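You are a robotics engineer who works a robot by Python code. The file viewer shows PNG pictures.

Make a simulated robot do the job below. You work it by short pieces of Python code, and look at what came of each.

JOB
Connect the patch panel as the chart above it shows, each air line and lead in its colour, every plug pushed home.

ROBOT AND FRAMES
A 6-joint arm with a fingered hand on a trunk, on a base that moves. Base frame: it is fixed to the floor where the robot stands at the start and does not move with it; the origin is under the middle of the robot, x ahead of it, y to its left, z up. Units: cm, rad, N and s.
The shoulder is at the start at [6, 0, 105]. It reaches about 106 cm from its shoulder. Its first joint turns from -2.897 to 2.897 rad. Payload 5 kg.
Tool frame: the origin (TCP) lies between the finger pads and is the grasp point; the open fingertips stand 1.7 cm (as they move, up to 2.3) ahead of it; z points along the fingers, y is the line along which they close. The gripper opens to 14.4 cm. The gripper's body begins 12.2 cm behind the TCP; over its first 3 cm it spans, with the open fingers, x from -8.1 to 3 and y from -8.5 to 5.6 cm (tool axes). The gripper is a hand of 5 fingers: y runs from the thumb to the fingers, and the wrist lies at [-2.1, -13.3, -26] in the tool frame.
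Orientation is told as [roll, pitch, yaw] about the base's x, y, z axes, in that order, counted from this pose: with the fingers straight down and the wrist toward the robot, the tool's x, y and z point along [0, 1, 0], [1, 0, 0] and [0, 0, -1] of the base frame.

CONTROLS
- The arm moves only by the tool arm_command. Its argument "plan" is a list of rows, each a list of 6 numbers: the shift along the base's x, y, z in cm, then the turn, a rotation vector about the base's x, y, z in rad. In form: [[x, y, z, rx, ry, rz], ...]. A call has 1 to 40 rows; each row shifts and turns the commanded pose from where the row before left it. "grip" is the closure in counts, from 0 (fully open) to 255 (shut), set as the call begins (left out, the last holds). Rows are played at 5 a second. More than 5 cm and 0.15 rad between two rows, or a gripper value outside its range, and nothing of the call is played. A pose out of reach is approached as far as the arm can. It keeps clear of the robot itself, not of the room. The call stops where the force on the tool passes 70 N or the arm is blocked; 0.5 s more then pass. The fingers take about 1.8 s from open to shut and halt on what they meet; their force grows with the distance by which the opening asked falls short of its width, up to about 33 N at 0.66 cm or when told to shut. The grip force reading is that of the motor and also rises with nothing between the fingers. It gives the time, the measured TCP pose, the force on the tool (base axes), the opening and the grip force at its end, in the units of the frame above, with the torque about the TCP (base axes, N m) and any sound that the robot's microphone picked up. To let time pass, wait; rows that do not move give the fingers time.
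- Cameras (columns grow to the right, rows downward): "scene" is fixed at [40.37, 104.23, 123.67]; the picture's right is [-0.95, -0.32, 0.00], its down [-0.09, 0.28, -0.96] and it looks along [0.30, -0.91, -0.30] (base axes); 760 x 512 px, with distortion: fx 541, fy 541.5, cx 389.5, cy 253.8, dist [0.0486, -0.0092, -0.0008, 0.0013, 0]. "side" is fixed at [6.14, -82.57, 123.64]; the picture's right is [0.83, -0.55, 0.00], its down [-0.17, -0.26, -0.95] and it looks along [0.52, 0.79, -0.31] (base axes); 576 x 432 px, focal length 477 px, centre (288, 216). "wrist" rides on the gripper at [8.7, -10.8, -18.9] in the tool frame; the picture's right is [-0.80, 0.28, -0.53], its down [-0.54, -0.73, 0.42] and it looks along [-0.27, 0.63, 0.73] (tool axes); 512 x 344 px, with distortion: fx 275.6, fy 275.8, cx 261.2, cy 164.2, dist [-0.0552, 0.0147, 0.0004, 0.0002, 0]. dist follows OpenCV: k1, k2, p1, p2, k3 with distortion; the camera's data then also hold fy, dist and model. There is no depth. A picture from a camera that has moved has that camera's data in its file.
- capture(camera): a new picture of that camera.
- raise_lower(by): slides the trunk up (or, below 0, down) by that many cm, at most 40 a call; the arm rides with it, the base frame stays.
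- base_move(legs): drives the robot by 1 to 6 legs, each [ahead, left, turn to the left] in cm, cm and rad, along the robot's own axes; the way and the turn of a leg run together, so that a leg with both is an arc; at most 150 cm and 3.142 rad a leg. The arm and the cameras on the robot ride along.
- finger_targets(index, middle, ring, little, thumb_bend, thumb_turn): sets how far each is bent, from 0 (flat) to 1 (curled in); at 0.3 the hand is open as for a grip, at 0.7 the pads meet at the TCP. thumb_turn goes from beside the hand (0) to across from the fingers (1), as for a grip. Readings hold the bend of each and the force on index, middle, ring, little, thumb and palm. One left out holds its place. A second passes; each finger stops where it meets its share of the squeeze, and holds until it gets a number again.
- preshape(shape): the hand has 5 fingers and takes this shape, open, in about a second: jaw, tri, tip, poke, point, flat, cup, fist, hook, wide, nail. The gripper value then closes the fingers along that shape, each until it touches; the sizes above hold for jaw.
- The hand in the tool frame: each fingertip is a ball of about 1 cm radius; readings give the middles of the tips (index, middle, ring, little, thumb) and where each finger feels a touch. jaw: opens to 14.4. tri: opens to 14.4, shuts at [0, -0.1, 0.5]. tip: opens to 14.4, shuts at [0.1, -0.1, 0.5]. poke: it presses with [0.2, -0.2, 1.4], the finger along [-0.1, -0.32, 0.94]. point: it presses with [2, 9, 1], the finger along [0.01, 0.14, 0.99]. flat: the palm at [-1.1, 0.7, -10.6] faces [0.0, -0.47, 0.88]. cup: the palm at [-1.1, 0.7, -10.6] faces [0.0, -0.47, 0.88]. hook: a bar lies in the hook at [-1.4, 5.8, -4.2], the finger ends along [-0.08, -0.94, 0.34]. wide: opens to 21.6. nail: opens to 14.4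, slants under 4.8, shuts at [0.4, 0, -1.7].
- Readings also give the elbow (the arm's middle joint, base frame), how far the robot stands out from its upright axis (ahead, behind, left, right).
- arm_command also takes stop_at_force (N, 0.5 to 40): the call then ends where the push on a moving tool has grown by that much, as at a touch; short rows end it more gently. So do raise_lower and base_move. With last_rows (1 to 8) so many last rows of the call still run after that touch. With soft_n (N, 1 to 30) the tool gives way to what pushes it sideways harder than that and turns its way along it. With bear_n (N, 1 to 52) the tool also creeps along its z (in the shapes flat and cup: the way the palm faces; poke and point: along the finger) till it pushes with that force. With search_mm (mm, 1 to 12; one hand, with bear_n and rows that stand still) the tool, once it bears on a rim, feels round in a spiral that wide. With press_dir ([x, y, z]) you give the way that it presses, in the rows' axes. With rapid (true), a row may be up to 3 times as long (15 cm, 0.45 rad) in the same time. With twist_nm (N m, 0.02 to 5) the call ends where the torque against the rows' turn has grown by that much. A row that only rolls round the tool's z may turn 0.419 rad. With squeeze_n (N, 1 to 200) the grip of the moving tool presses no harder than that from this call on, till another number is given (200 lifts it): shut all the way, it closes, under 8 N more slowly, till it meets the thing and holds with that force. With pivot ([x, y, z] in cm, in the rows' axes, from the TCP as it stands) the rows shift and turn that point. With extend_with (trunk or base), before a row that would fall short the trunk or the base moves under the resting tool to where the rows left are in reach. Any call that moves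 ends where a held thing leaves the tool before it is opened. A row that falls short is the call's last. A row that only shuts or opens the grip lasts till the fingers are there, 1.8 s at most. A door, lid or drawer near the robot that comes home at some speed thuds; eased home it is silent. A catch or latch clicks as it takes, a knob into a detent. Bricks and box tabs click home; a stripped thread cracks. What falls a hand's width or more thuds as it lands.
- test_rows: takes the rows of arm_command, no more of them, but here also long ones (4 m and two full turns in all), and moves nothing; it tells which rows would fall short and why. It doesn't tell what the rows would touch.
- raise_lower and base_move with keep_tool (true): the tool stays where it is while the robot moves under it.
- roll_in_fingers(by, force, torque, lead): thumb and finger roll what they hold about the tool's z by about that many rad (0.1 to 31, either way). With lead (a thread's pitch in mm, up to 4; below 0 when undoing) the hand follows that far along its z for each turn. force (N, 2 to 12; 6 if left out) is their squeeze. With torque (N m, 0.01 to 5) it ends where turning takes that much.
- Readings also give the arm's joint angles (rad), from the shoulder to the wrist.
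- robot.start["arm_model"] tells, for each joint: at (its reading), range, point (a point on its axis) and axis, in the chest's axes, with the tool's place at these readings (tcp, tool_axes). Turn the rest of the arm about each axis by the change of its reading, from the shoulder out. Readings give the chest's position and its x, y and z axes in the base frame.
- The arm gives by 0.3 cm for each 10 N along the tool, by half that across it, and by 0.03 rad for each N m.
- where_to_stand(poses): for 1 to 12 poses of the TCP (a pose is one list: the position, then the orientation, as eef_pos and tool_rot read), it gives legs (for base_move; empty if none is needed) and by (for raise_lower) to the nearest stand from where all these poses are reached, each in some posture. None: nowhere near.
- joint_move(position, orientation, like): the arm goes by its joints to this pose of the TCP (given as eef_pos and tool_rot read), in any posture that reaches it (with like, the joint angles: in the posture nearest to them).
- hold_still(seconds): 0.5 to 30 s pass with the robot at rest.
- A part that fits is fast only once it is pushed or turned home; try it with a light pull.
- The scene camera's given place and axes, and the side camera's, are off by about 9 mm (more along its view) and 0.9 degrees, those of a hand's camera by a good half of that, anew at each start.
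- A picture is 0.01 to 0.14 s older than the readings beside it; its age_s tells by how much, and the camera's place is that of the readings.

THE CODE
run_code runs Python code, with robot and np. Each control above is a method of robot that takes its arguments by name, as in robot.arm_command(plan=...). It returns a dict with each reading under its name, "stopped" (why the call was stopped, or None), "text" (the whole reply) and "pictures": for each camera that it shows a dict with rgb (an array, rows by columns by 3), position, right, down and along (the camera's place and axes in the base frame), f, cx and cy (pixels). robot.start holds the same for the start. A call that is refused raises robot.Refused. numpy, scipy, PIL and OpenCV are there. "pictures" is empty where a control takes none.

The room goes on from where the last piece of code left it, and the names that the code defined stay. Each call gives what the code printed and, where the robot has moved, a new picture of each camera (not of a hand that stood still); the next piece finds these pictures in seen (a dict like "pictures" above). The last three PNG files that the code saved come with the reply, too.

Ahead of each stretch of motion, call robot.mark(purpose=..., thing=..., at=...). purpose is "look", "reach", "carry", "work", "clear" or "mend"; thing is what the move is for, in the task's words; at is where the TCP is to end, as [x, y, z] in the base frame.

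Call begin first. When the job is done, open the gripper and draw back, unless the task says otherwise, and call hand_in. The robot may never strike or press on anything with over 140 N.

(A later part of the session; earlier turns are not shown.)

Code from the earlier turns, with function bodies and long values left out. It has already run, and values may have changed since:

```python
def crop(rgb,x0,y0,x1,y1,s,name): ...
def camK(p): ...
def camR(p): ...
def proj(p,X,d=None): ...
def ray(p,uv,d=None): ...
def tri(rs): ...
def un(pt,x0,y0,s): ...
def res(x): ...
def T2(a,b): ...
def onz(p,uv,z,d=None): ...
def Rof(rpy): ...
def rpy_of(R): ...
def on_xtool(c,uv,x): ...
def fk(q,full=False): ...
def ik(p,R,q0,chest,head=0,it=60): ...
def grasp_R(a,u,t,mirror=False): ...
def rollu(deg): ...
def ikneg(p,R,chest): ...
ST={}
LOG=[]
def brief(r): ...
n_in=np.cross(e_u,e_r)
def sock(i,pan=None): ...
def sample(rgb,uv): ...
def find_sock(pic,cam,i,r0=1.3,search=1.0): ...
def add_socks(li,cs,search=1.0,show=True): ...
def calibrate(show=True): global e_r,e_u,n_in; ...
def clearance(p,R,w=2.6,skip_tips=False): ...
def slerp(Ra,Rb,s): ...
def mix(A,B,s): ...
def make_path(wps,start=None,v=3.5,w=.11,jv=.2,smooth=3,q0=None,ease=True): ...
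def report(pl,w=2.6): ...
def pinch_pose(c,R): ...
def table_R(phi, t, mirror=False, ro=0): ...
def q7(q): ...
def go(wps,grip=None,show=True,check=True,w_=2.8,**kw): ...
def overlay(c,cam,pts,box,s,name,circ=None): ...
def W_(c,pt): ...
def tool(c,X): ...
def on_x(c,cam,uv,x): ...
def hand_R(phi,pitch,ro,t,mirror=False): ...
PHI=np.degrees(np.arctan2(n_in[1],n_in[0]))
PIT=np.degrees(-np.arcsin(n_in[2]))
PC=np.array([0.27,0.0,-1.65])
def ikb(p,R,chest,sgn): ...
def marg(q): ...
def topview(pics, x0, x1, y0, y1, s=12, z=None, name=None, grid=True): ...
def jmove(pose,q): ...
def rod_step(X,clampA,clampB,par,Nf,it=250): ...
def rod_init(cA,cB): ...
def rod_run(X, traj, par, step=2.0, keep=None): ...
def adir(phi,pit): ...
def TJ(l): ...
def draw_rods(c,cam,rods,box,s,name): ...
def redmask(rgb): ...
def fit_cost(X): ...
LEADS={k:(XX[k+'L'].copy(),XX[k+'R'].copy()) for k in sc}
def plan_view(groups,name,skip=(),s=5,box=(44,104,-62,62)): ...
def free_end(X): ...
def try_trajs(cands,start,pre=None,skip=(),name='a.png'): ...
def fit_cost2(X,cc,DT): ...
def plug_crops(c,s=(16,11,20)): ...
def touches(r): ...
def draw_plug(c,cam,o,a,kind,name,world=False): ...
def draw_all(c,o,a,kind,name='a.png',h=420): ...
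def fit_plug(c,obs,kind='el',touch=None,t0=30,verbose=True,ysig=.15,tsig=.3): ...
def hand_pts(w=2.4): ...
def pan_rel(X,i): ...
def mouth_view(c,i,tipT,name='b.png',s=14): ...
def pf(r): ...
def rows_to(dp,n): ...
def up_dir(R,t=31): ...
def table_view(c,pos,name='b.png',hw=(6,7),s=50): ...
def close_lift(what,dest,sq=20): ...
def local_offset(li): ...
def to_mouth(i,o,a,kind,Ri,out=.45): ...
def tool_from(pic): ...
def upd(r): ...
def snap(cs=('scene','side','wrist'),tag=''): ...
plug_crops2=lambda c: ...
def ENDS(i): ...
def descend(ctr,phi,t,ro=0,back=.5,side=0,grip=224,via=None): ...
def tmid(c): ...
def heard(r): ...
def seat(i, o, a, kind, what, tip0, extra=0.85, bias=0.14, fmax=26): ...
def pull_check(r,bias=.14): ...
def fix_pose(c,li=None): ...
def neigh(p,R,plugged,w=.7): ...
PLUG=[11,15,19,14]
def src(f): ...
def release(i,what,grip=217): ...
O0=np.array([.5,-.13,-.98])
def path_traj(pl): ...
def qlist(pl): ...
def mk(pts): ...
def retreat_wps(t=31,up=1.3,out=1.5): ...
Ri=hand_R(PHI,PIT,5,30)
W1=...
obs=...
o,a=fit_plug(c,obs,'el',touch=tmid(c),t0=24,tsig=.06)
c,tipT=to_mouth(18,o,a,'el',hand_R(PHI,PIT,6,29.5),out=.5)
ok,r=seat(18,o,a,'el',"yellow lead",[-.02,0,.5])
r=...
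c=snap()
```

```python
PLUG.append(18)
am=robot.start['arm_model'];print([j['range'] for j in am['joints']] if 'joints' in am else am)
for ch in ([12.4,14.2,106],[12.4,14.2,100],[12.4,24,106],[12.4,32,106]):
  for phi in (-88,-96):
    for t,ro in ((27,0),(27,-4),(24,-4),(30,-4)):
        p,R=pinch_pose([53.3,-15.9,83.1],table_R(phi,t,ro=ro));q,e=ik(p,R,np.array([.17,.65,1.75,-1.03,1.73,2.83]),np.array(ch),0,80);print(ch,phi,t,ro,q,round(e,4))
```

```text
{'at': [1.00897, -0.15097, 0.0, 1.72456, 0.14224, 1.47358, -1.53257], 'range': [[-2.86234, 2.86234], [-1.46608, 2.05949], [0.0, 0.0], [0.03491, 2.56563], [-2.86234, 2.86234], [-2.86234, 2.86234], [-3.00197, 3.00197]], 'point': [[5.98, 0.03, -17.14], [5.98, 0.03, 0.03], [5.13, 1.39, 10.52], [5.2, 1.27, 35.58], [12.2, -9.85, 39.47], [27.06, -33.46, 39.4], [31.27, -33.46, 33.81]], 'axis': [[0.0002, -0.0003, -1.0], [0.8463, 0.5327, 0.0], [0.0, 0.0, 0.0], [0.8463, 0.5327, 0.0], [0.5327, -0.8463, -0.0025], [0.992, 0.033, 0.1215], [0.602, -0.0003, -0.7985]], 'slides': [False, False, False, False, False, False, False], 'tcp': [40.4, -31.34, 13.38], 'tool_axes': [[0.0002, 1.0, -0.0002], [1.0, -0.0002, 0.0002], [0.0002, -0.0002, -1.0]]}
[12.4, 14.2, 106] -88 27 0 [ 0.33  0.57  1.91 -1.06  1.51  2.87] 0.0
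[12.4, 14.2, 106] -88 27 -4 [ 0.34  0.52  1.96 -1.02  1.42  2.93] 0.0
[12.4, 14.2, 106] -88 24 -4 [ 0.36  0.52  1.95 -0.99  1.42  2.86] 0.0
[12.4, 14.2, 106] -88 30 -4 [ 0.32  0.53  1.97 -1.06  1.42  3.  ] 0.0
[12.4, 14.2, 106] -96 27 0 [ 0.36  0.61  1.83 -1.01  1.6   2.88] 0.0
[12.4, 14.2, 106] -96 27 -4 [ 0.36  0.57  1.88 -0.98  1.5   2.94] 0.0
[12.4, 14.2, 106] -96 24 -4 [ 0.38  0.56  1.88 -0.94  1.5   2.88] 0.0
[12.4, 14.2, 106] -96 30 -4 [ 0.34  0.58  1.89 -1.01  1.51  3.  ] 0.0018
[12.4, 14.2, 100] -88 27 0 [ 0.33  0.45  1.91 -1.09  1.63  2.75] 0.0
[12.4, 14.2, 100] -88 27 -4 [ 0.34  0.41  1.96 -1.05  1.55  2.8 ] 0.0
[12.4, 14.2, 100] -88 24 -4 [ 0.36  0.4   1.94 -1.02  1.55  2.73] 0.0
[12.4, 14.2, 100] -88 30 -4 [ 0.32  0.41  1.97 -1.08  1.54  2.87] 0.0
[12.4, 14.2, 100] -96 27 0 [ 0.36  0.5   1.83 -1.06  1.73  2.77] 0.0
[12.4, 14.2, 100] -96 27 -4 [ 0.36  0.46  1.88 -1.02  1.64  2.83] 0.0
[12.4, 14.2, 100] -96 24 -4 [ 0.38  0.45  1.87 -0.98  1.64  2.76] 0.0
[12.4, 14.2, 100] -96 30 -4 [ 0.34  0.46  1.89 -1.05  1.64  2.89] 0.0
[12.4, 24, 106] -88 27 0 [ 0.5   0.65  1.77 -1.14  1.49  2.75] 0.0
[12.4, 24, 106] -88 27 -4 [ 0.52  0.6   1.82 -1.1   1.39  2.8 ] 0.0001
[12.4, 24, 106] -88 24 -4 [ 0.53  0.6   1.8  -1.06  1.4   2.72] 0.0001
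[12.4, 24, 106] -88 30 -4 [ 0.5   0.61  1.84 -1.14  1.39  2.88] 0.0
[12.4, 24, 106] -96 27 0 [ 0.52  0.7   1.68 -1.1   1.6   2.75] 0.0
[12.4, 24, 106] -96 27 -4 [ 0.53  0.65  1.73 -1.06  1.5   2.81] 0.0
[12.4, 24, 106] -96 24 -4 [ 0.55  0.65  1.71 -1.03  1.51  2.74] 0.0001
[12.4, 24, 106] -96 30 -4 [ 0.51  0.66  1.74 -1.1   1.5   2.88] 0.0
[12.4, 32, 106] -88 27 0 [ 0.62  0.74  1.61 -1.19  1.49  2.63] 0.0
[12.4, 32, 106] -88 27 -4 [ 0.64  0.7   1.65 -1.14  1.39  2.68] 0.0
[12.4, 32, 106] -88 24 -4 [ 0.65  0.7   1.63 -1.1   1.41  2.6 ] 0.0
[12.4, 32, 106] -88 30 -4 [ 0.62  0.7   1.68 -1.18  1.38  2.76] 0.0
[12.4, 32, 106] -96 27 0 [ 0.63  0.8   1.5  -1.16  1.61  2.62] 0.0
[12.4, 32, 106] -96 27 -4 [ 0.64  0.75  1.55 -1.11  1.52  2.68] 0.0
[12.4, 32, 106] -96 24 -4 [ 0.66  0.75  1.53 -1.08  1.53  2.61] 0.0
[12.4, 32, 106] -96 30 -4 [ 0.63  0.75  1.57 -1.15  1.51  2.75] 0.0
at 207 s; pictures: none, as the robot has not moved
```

```python
tgt=np.array([54.3,-15.95,82.72]);Rg=table_R(-90,26,ro=-1)
r=release(18,"yellow lead",222)
wps=retreat_wps()+[pinch_pose([68,2,99],hand_R(-40,25,2,28)),pinch_pose(tgt+[0,0,7],Rg),pinch_pose(tgt+[0,0,1.6],Rg)]
robot.mark(purpose="reach",thing="red lead",at=[float(x) for x in pinch_pose(tgt+[-.7,0,.4],Rg)[0]])
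r=go(wps,w_=2)
c=snap();table_view(c,tgt)
```

```text
open 1.91 [0.0, 0.1, 0.0, 0.0, 0.0, 0.0] [0.5, -0.7, -0.2]
rows 19 ikerr 0.0001 clear(table,panel,chart) [1.29 0.46 2.06] 
 qmin [-0.23  0.38  1.27 -1.24  1.55  1.38] qmax [ 0.34  0.77  1.87 -1.03  1.88  2.83] end [ 0.34  0.56  1.87 -1.03  1.55  2.83]
test: every row is in reach
fingertips at the last pose, as now bent (base frame): [[52.1, -16.1, 84.2], [54.5, -12.2, 88.6], [55.1, -9.8, 88.3], [55.2, -7.8, 88.5], [56.3, -15.9, 84.4]]
t 213.8 p [54.26, -16.41, 82.74] rot [0.452, 0.017, 3.135] F [0.6, -0.1, 1.0] w 1.94 ff [0.0, 0.1, 0.0, 0.0, 0.0, 0.0] stop None
   > joints allow a turn about the tool's z of: [0.349, -1.92]
   miss [-0.02  0.08  0.09] [ 0.07  0.1  -0.35] q [ 0.34  0.56  1.87 -1.03  1.55  2.83]
at 214 s; pictures: scene, wrist, side, b.png
```

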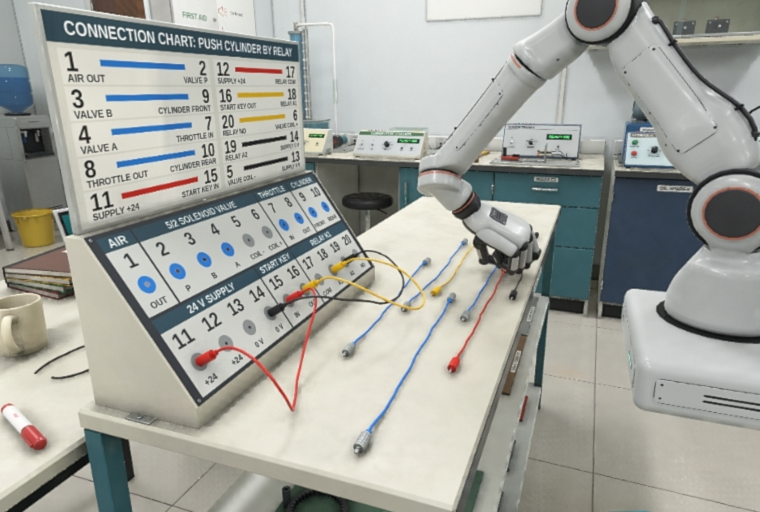

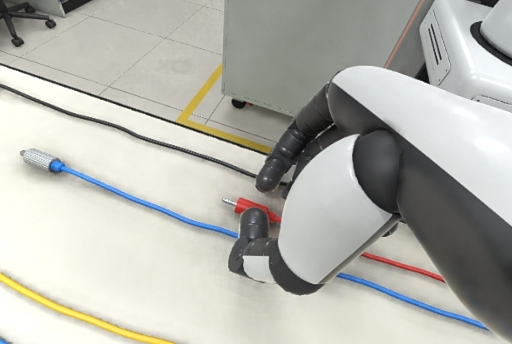

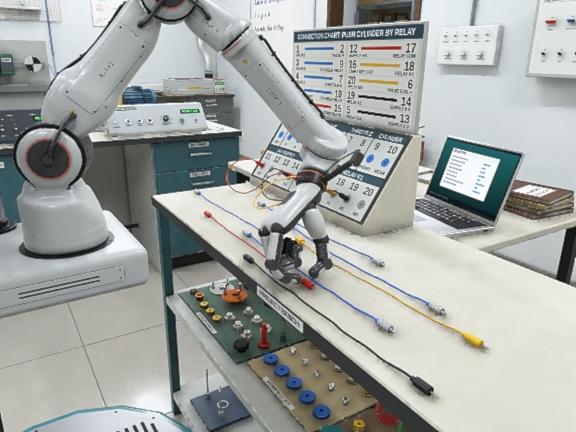

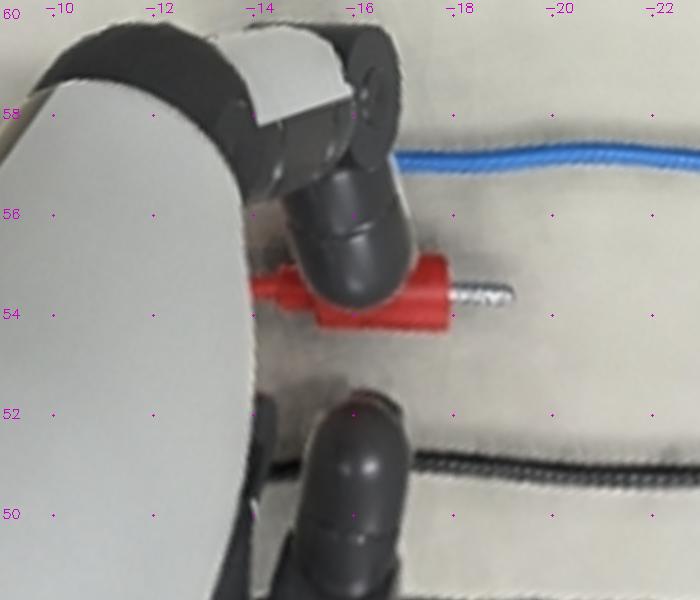

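```python
wps=[pinch_pose([54.25,-16.1,83.8],table_R(-92,26,ro=-1)),pinch_pose([53.72,-16.1,83.42],table_R(-94.5,26,ro=0))]
r=go(wps,v=.4,w=.035,w_=2,smooth=1,show=False,check=False);print(W_(ST,PC),r['force'],r['finger forces'],r.get('touch'))
c=snap();table_view(c,[54,-16.5])
```

```text
[ 53.7  -16.16  83.43] [-0.3, -0.9, 0.3] [0.0, 0.0, 0.0, 0.1, 0.0, 0.0] None
at 215 s; pictures: scene, wrist, side, b.png
```

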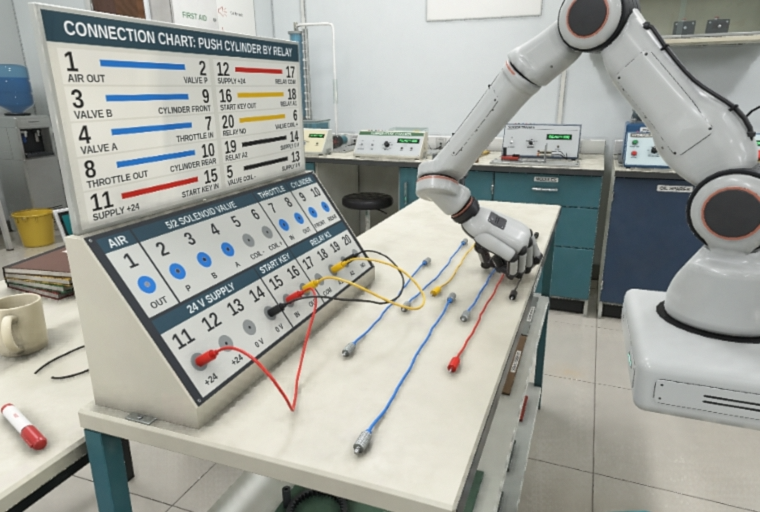

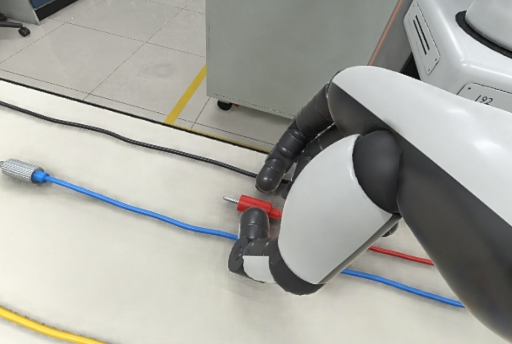

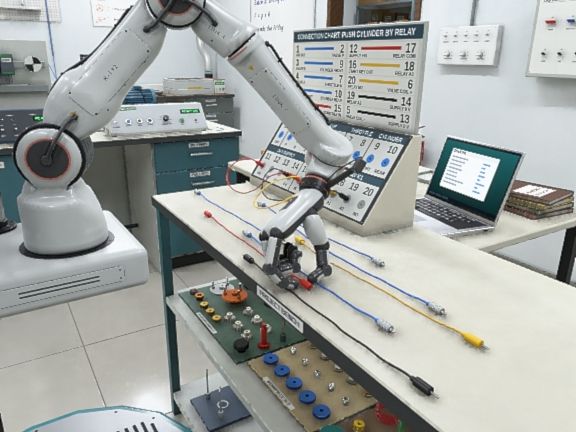

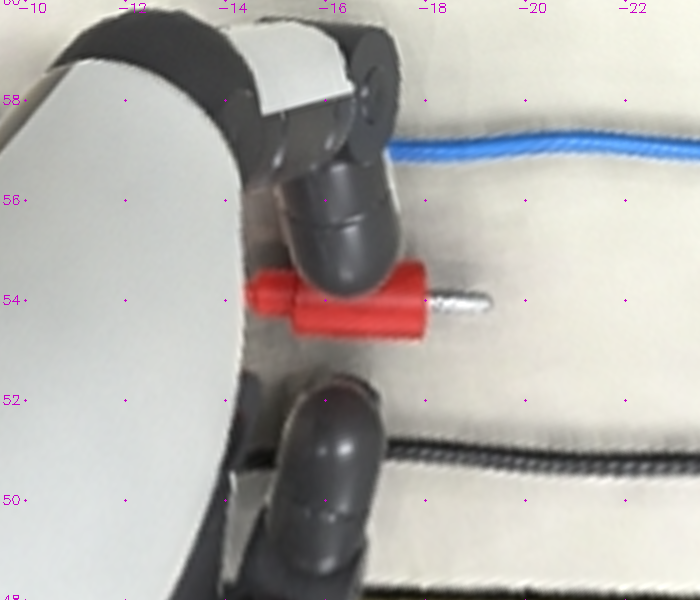

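```python
r=upd(robot.arm_command(plan=[[.02,0,-.12,0,0,.03],[0,0,0,0,0,0]],grip=227));print(r['width'],r['finger forces'],r['force'])
r=upd(robot.arm_command(plan=[[0]*6]*3,bear_n=3,press_dir=[0,0,-1]));print('bear',W_(ST,PC),r['force'],r['finger forces'],r.get('touch'))
z=W_(ST,PC)[2]
if z<83.33:
    ok=close_lift("red lead",sock(17));print(ok)
c=snap();plug_crops(c)
```

```text
1.5 [0.1, 0.1, 0.1, 0.1, 0.0, 0.1] [0.3, 0.5, 0.0]
bear [ 53.76 -16.15  83.1 ] [-0.8, 0.0, 4.7] [1.1, 0.0, 0.0, 0.0, 2.5, 0.0] [[-0.2, 1.11, -0.72], None, None, None, [-0.27, -1.45, -0.72]]
shut 0.85 [6.3, 0.0, 0.0, 0.0, 7.8, 0.0] [[0.3, 0.56, -1.41], None, None, None, [0.09, -0.88, -1.38]] [ 53.84 -16.11  83.17]
lift 0.69 [7.1, 0.0, 0.0, 0.0, 7.3, 0.0] [[0.28, 0.63, -1.23], None, None, None, [0.17, -0.67, -1.43]] None
True
{'scene': (481, 236, 16), 'wrist': (204, 164, 11), 'side': (285, 260, 20)}
at 220 s; pictures: scene, wrist, side, a.png, b.png, c.png
```

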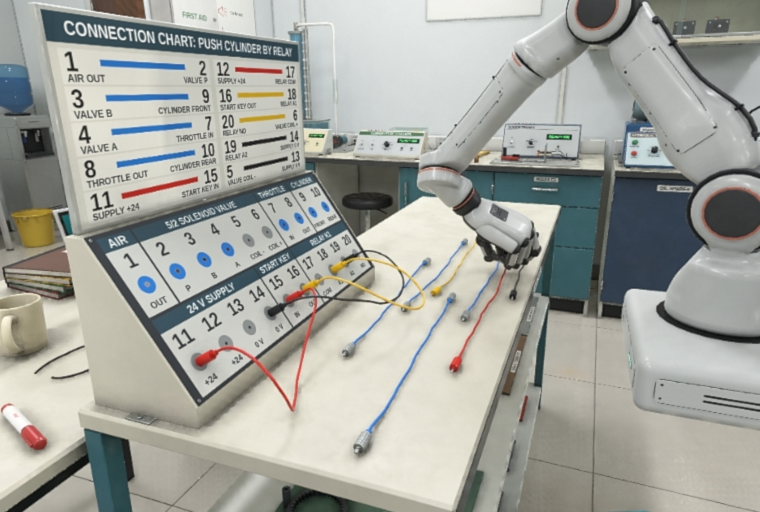

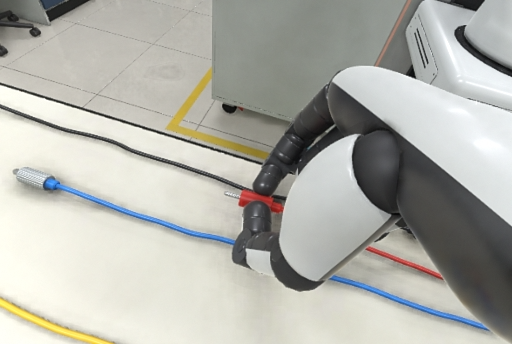

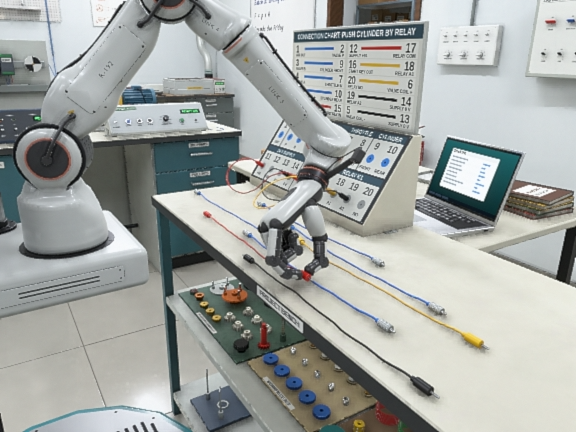

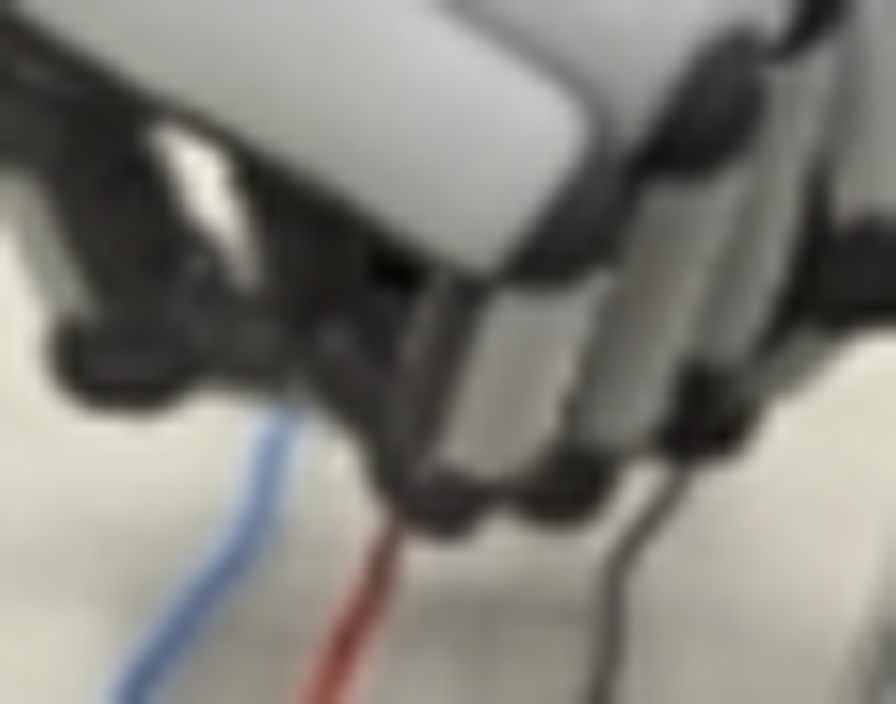

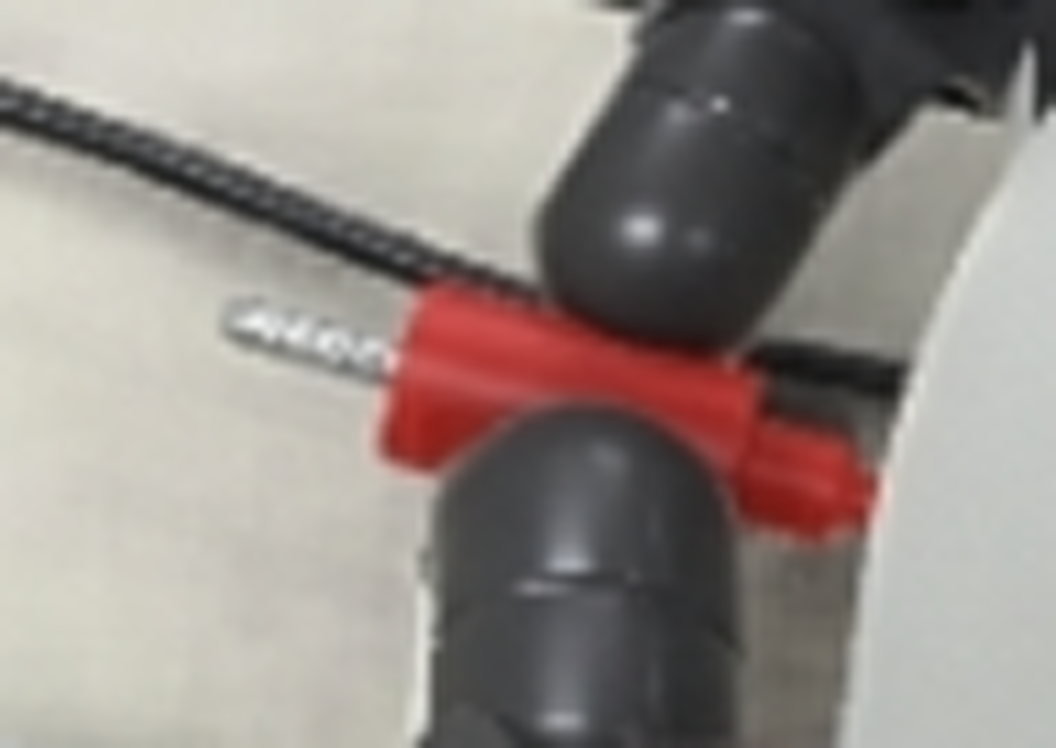

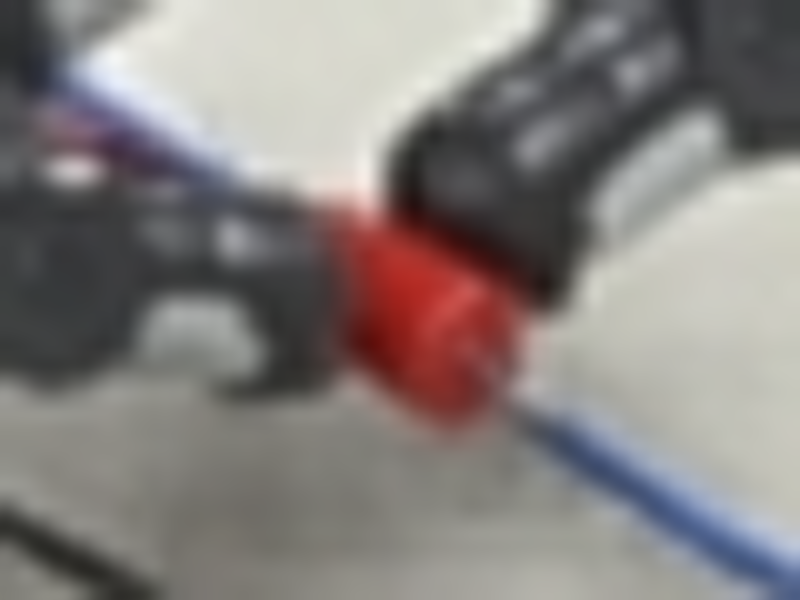

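```python
for t in (29,32):
  for ro in (-2,-4,-6,-8,-10):
    Rr=hand_R(PHI,PIT,ro,t);p=sock(17)-1.31*n_in-Rr@O0;print(t,ro,neigh(p,Rr,PLUG),neigh(p,Rr,PLUG,1.6),clearance(p,Rr,.7,True)[0])
XR=rod_init(LEADS['R2'][1],LEADS['R2'][0])
Ri=hand_R(PHI,PIT,-5,30)
def mk(pts,i,Ri):return [pinch_pose(p,hand_R(*h,30)) for p,h in pts]+[pinch_pose(sock(i)-5.2*n_in,Ri)]
Ws=[mk([((55,-11,96),(-85,-5,0)),((62,4,110),(-55,-5,0)),((74,16,104),(-15,25,-3))],17,Ri),
    mk([((55,-12,94),(-85,0,0)),((64,0,104),(-55,5,0)),((74,15,101),(-15,28,-3))],17,Ri)]
pls=[make_path(w,v=3.2) for w in Ws]
for pl in pls:report(pl,1)
s0=[((54.4,-16.4,82.75),-91,0)]
try_trajs([s0+path_traj(pl)+ENDS(17)[1:] for pl in pls],XR,skip=('Y2','R2'))
```

```text
29 -2 [(16, (-0.16, 14)), (18, (0.08, 3))] [(16, (-0.35, 14)), (18, (-0.26, 3))] [7.35 0.68 0.97]
29 -4 [(16, (0.0, 14)), (18, (-0.02, 3))] [(16, (-0.17, 14)), (18, (-0.38, 3))] [7.27 0.68 0.76]
29 -6 [(16, (0.17, 14)), (18, (-0.1, 3))] [(16, (0.02, 14)), (18, (-0.48, 3))] [7.19 0.68 0.57]
29 -8 [(16, (0.33, 14)), (18, (-0.23, 4))] [(16, (0.2, 14)), (18, (-0.57, 3))] [7.1  0.68 0.39]
29 -10 [(16, (0.5, 14)), (18, (-0.41, 4))] [(16, (0.39, 14)), (18, (-0.63, 3))] [7.   0.68 0.22]
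32 -2 [(16, (-0.2, 14)), (18, (0.07, 3))] [(16, (-0.4, 14)), (18, (-0.27, 3))] [7.35 0.74 1.93]
32 -4 [(16, (-0.04, 14)), (18, (-0.02, 3))] [(16, (-0.22, 14)), (18, (-0.39, 3))] [7.27 0.74 1.72]
32 -6 [(16, (0.12, 14)), (18, (-0.11, 3))] [(16, (-0.03, 14)), (18, (-0.49, 3))] [7.19 0.74 1.52]
32 -8 [(16, (0.29, 14)), (18, (-0.26, 4))] [(16, (0.15, 14)), (18, (-0.57, 3))] [7.11 0.74 1.34]
32 -10 [(16, (0.46, 14)), (18, (-0.44, 4))] [(16, (0.34, 14)), (18, (-0.64, 3))] [7.01 0.74 1.18]
rows 23 ikerr 0.0000 clear(table,panel,chart) [2.06 4.06 3.99] 
 qmin [-0.26  0.14  1.29 -1.35  1.61  1.48] qmax [ 0.35  0.7   1.95 -1.03  2.01  2.82] end [-0.26  0.7   1.29 -1.05  1.75  1.48]
rows 20 ikerr 0.0000 clear(table,panel,chart) [2.06 4.06 3.99] 
 qmin [-0.26  0.24  1.29 -1.22  1.61  1.48] qmax [ 0.35  0.7   1.91 -1.03  1.88  2.82] end [-0.26  0.7   1.29 -1.05  1.75  1.48]
[55.71 32.97 82.7  80.63] [55.78 32.91 82.7  82.41] [55.75 33.85 82.69 76.36] 
[55.8  33.05 82.7  77.6 ] [55.82 32.94 82.7  81.33] [55.82 34.19 82.69 74.93]
at 220 s; pictures: a.png
```

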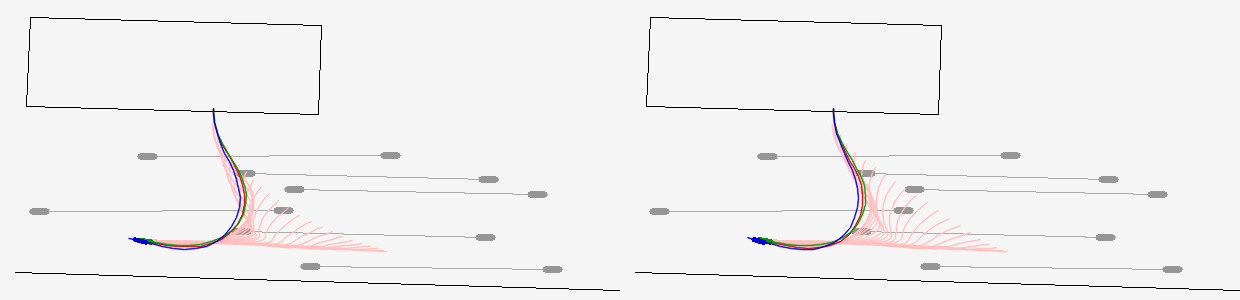

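```python
Ri=hand_R(PHI,PIT,-4,30)
r=go(mk([((55,-12,94),(-85,0,0)),((63.5,1,105),(-55,3,0)),((74,15.5,101.5),(-15,28,-3))],17,Ri),v=3.2,w_=1)
c=snap();add_socks(len(LOG)-1,['wrist']);fix_pose(c);plug_crops(c)
```

```text
rows 21 ikerr 0.0000 clear(table,panel,chart) [2.06 4.06 4.09] 
 qmin [-0.27  0.22  1.3  -1.24  1.61  1.48] qmax [ 0.35  0.7   1.92 -1.03  1.9   2.82] end [-0.27  0.7   1.3  -1.07  1.75  1.48]
test: every row is in reach
fingertips at the last pose, as now bent (base frame): [[80.2, 18.0, 91.6], [79.2, 19.3, 98.6], [76.9, 19.7, 99.7], [75.3, 19.9, 100.6], [80.2, 20.8, 92.0]]
t 225.1 p [79.81, 19.54, 90.14] rot [-0.089, 0.056, -1.636] F [0.0, -0.4, -1.6] w 0.57 ff [8.0, 0.0, 0.0, 0.0, 8.3, 0.1] stop None
   > touch: [[0.31, 0.62, -1.2], -, -, -, [0.25, -0.66, -1.39]]
   > joints allow a turn about the tool's z of: [0.873, -1.396]
   miss [0.21 0.01 0.07] [-0.01 -0.11  0.06] q [-0.27  0.7   1.31 -1.07  1.74  1.48]
58 wrist 6:(-0.00,0.20,r1.27) 7:(-0.08,0.19,r1.25) 16:(-0.02,0.37,r1.26) 17:(-0.10,0.36,r1.25) 18:(-0.16,0.34,r1.26)
pose fix [-0.04 -0.1   0.09] [-0.04  0.01  0.04] cost 1.1 n 5
{'scene': (307, 247, 16), 'wrist': (204, 164, 11), 'side': (290, 166, 20)}
at 225 s; pictures: scene, wrist, side, a.png, b.png, c.png
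```

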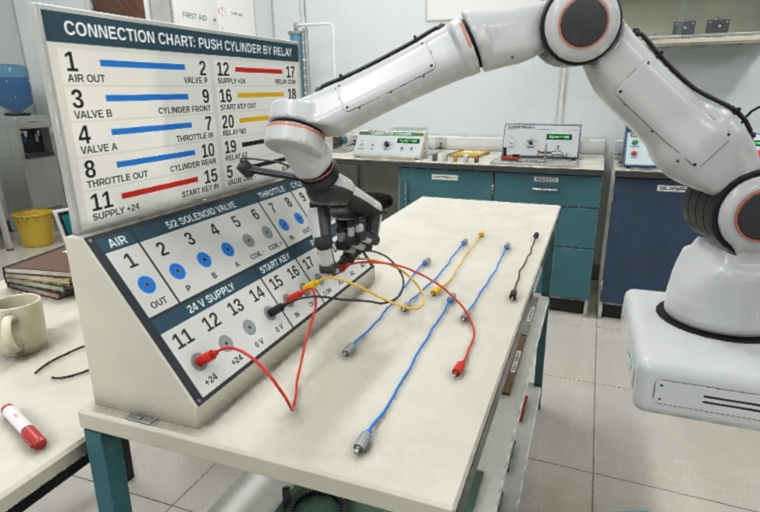

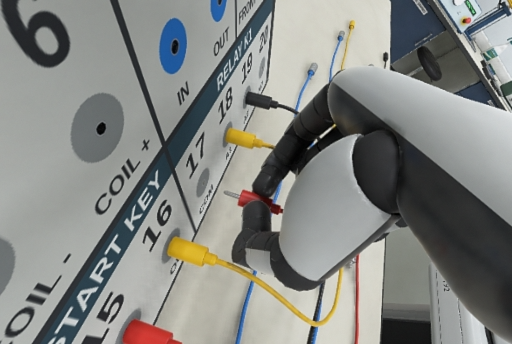

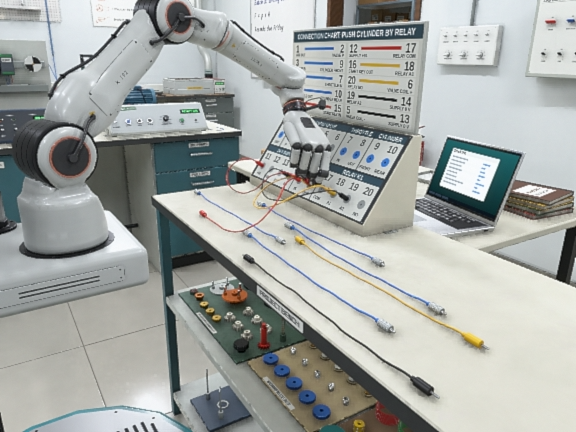

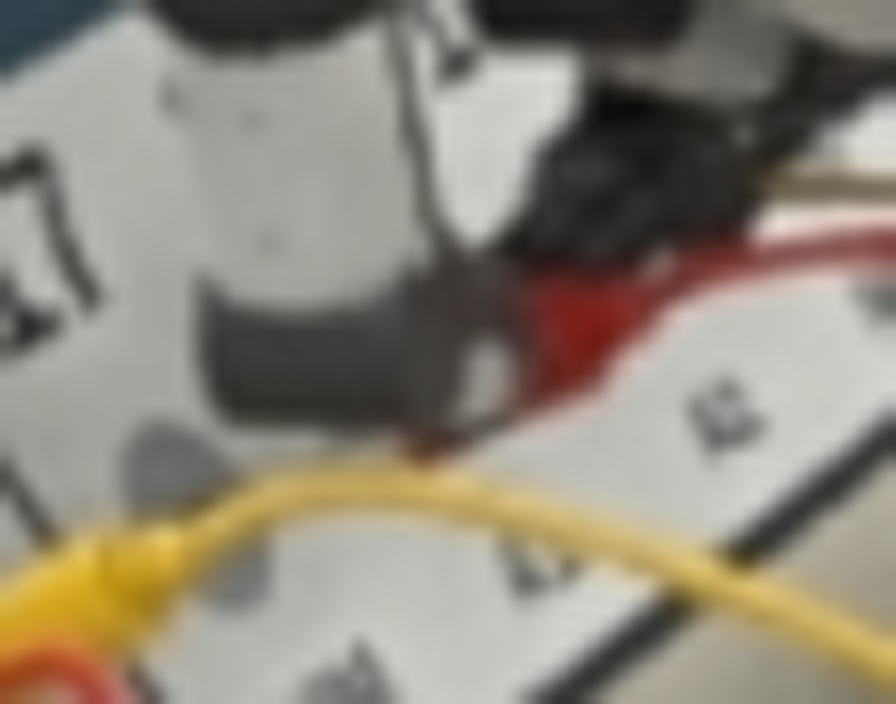

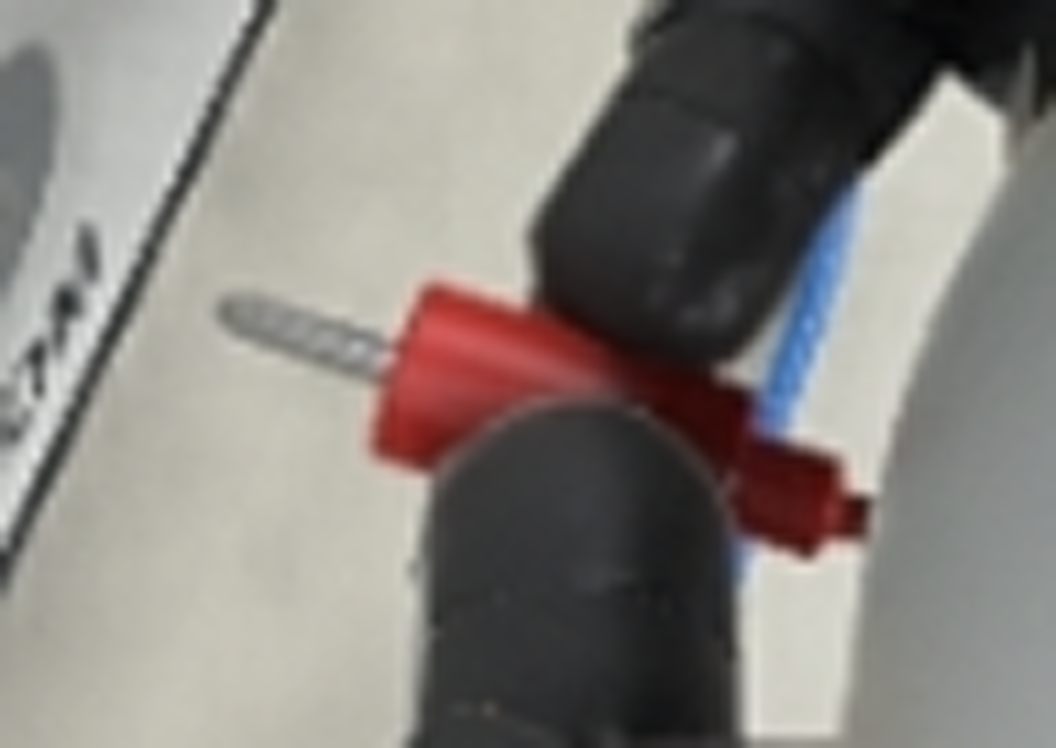

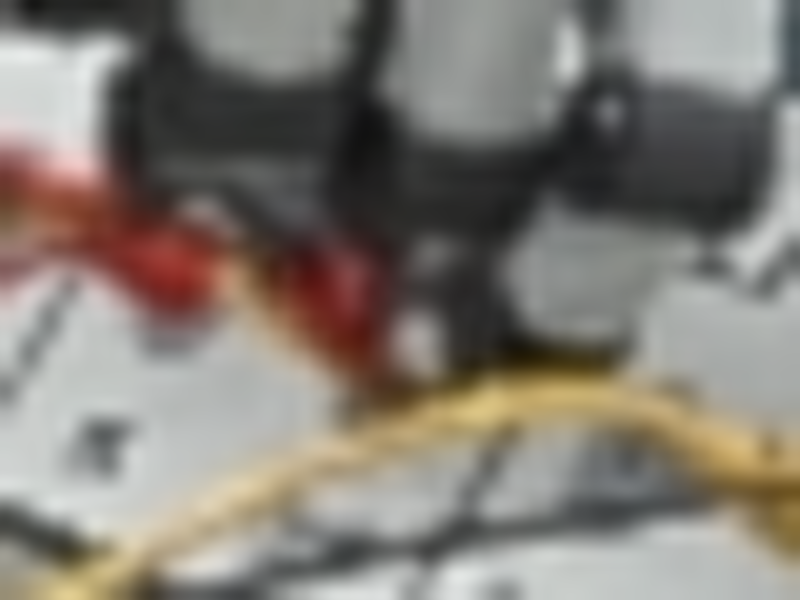

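```python
obs=[('wrist','tip',(215,308),.3),('wrist','front',(394,366),.6),('wrist','rear',(732,473),.8),('wrist','rel',(824,510),.8),('wrist','r',(450,285),.4),('wrist','r',(390,462),.4),('wrist','r',(738,392),.5),
('scene','r',(440,463),.5),('scene','r',(585,398),.5),('scene','ax',(675,290),.8)]
o,a=fit_plug(c,obs,'el',touch=tmid(c),t0=24,tsig=.06);draw_all(c,o,a,'el')
Ri=hand_R(PHI,PIT,-4,29.5);p=sock(17)-1.31*n_in-Ri@o;print(neigh(p,Ri,PLUG))
c,tipT=to_mouth(17,o,a,'el',Ri,out=.5);print(ST['r']['finger forces'],ST['r']['touch'])
```

```text
centre [ 0.57 -0.09 -0.91] t 23.1 yaw -1.7 tip [ 3.01 -0.17  0.13] sd [0.02 0.04 0.05 1.94 1.33] cost 3.7
[(16, (-0.0, 14)), (18, (0.03, 3))]
home clearance (array([7.35, 0.79, 0.98]), (np.int64(0), np.int64(2), np.int64(56))) misalign 6.5
tip [0.12 0.02 0.45] None [-0.4, 0.0, -0.5]
(197, 165, 12)
[8.0, 0.1, 0.1, 0.0, 8.3, 0.0] [[0.36, 0.61, -1.27], None, None, None, [0.31, -0.62, -1.42]]
at 226 s; pictures: scene, wrist, side, a.png, b.png
```

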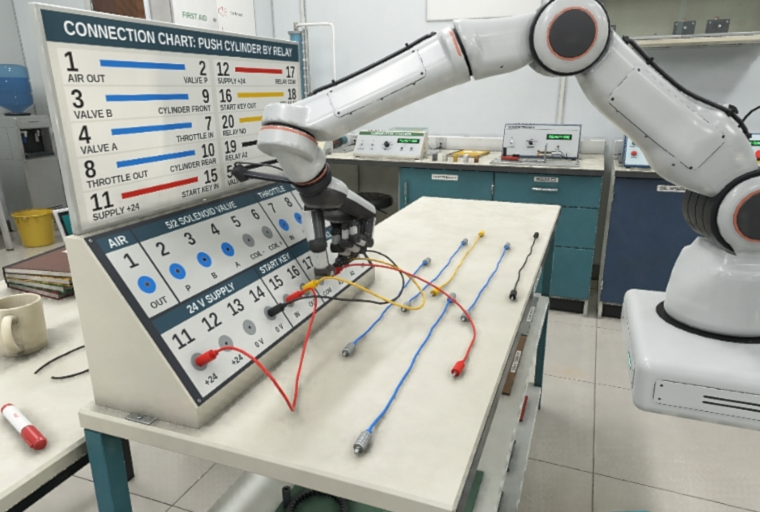

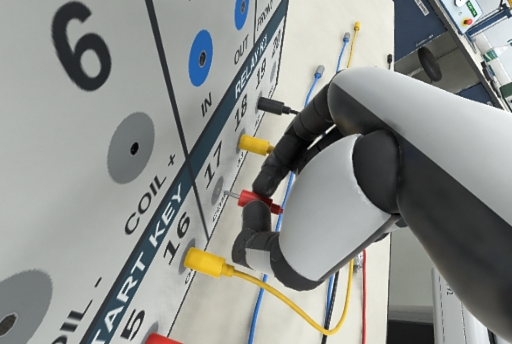

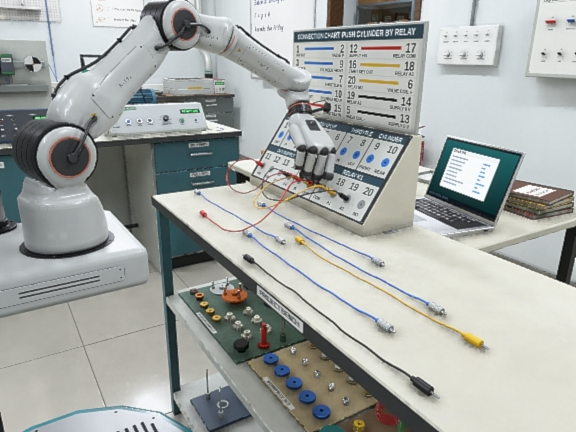

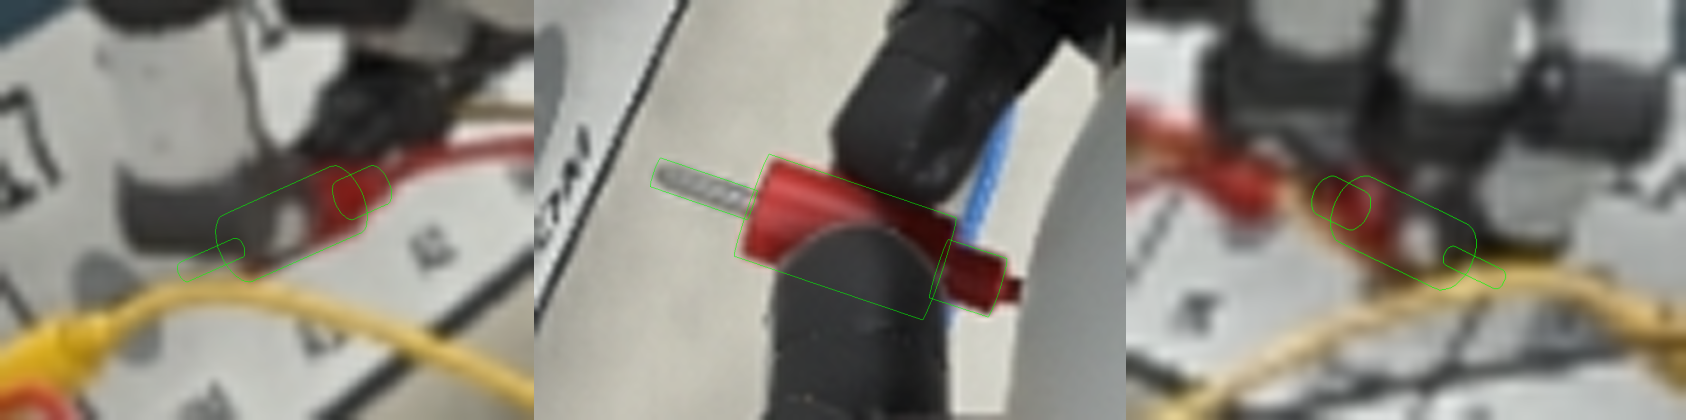

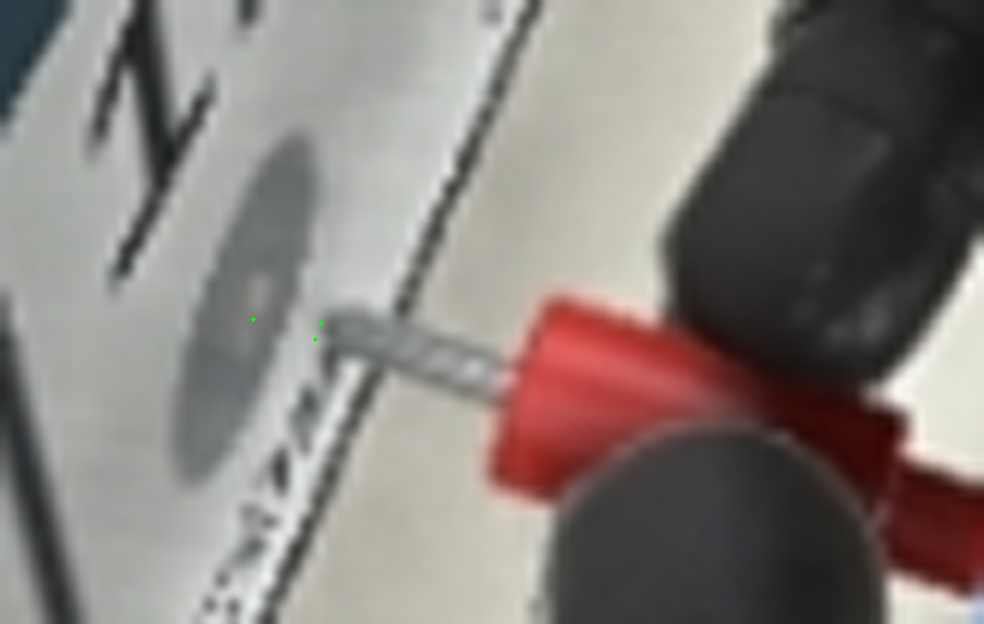

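```python
ok,r=seat(17,o,a,'el',"red lead",[.04,0,.53],bias=.1)
if ok:r=pull_check(r,.1)
c=snap();mouth_view(c,17,tipT,s=12)
topview([(c['side'],'side'),(c['scene'],'scene')],47,70,15,50,s=22,z=82.72,name='a.png');
```

```text
entered: tip [-0.07  0.13 -0.36] F [0.84 0.3  2.02] None
t 230.1 p [82.84, 19.31, 88.35] rot [-0.098, 0.062, -1.641] F [-13.6, -3.1, 10.2] w 0.44 ff [33.2, 0.1, 0.0, 0.0, 30.5, 0.0] stop None
   > mean force: [-12.9, -2.42, 10.18]
   > touch: [[0.46, 0.71, -0.98], -, -, -, [0.31, -0.54, -1.12]]
   > joints allow a turn about the tool's z of: [0.524, -1.396]
   > heard: snap
centre [-0.05  0.01  0.8 ] F [ 2.74  0.97 16.35]
pull [ 0.2   2.94 -0.96] []
(197, 165, 12)
at 231 s; pictures: scene, wrist, side, b.png, a.png
```

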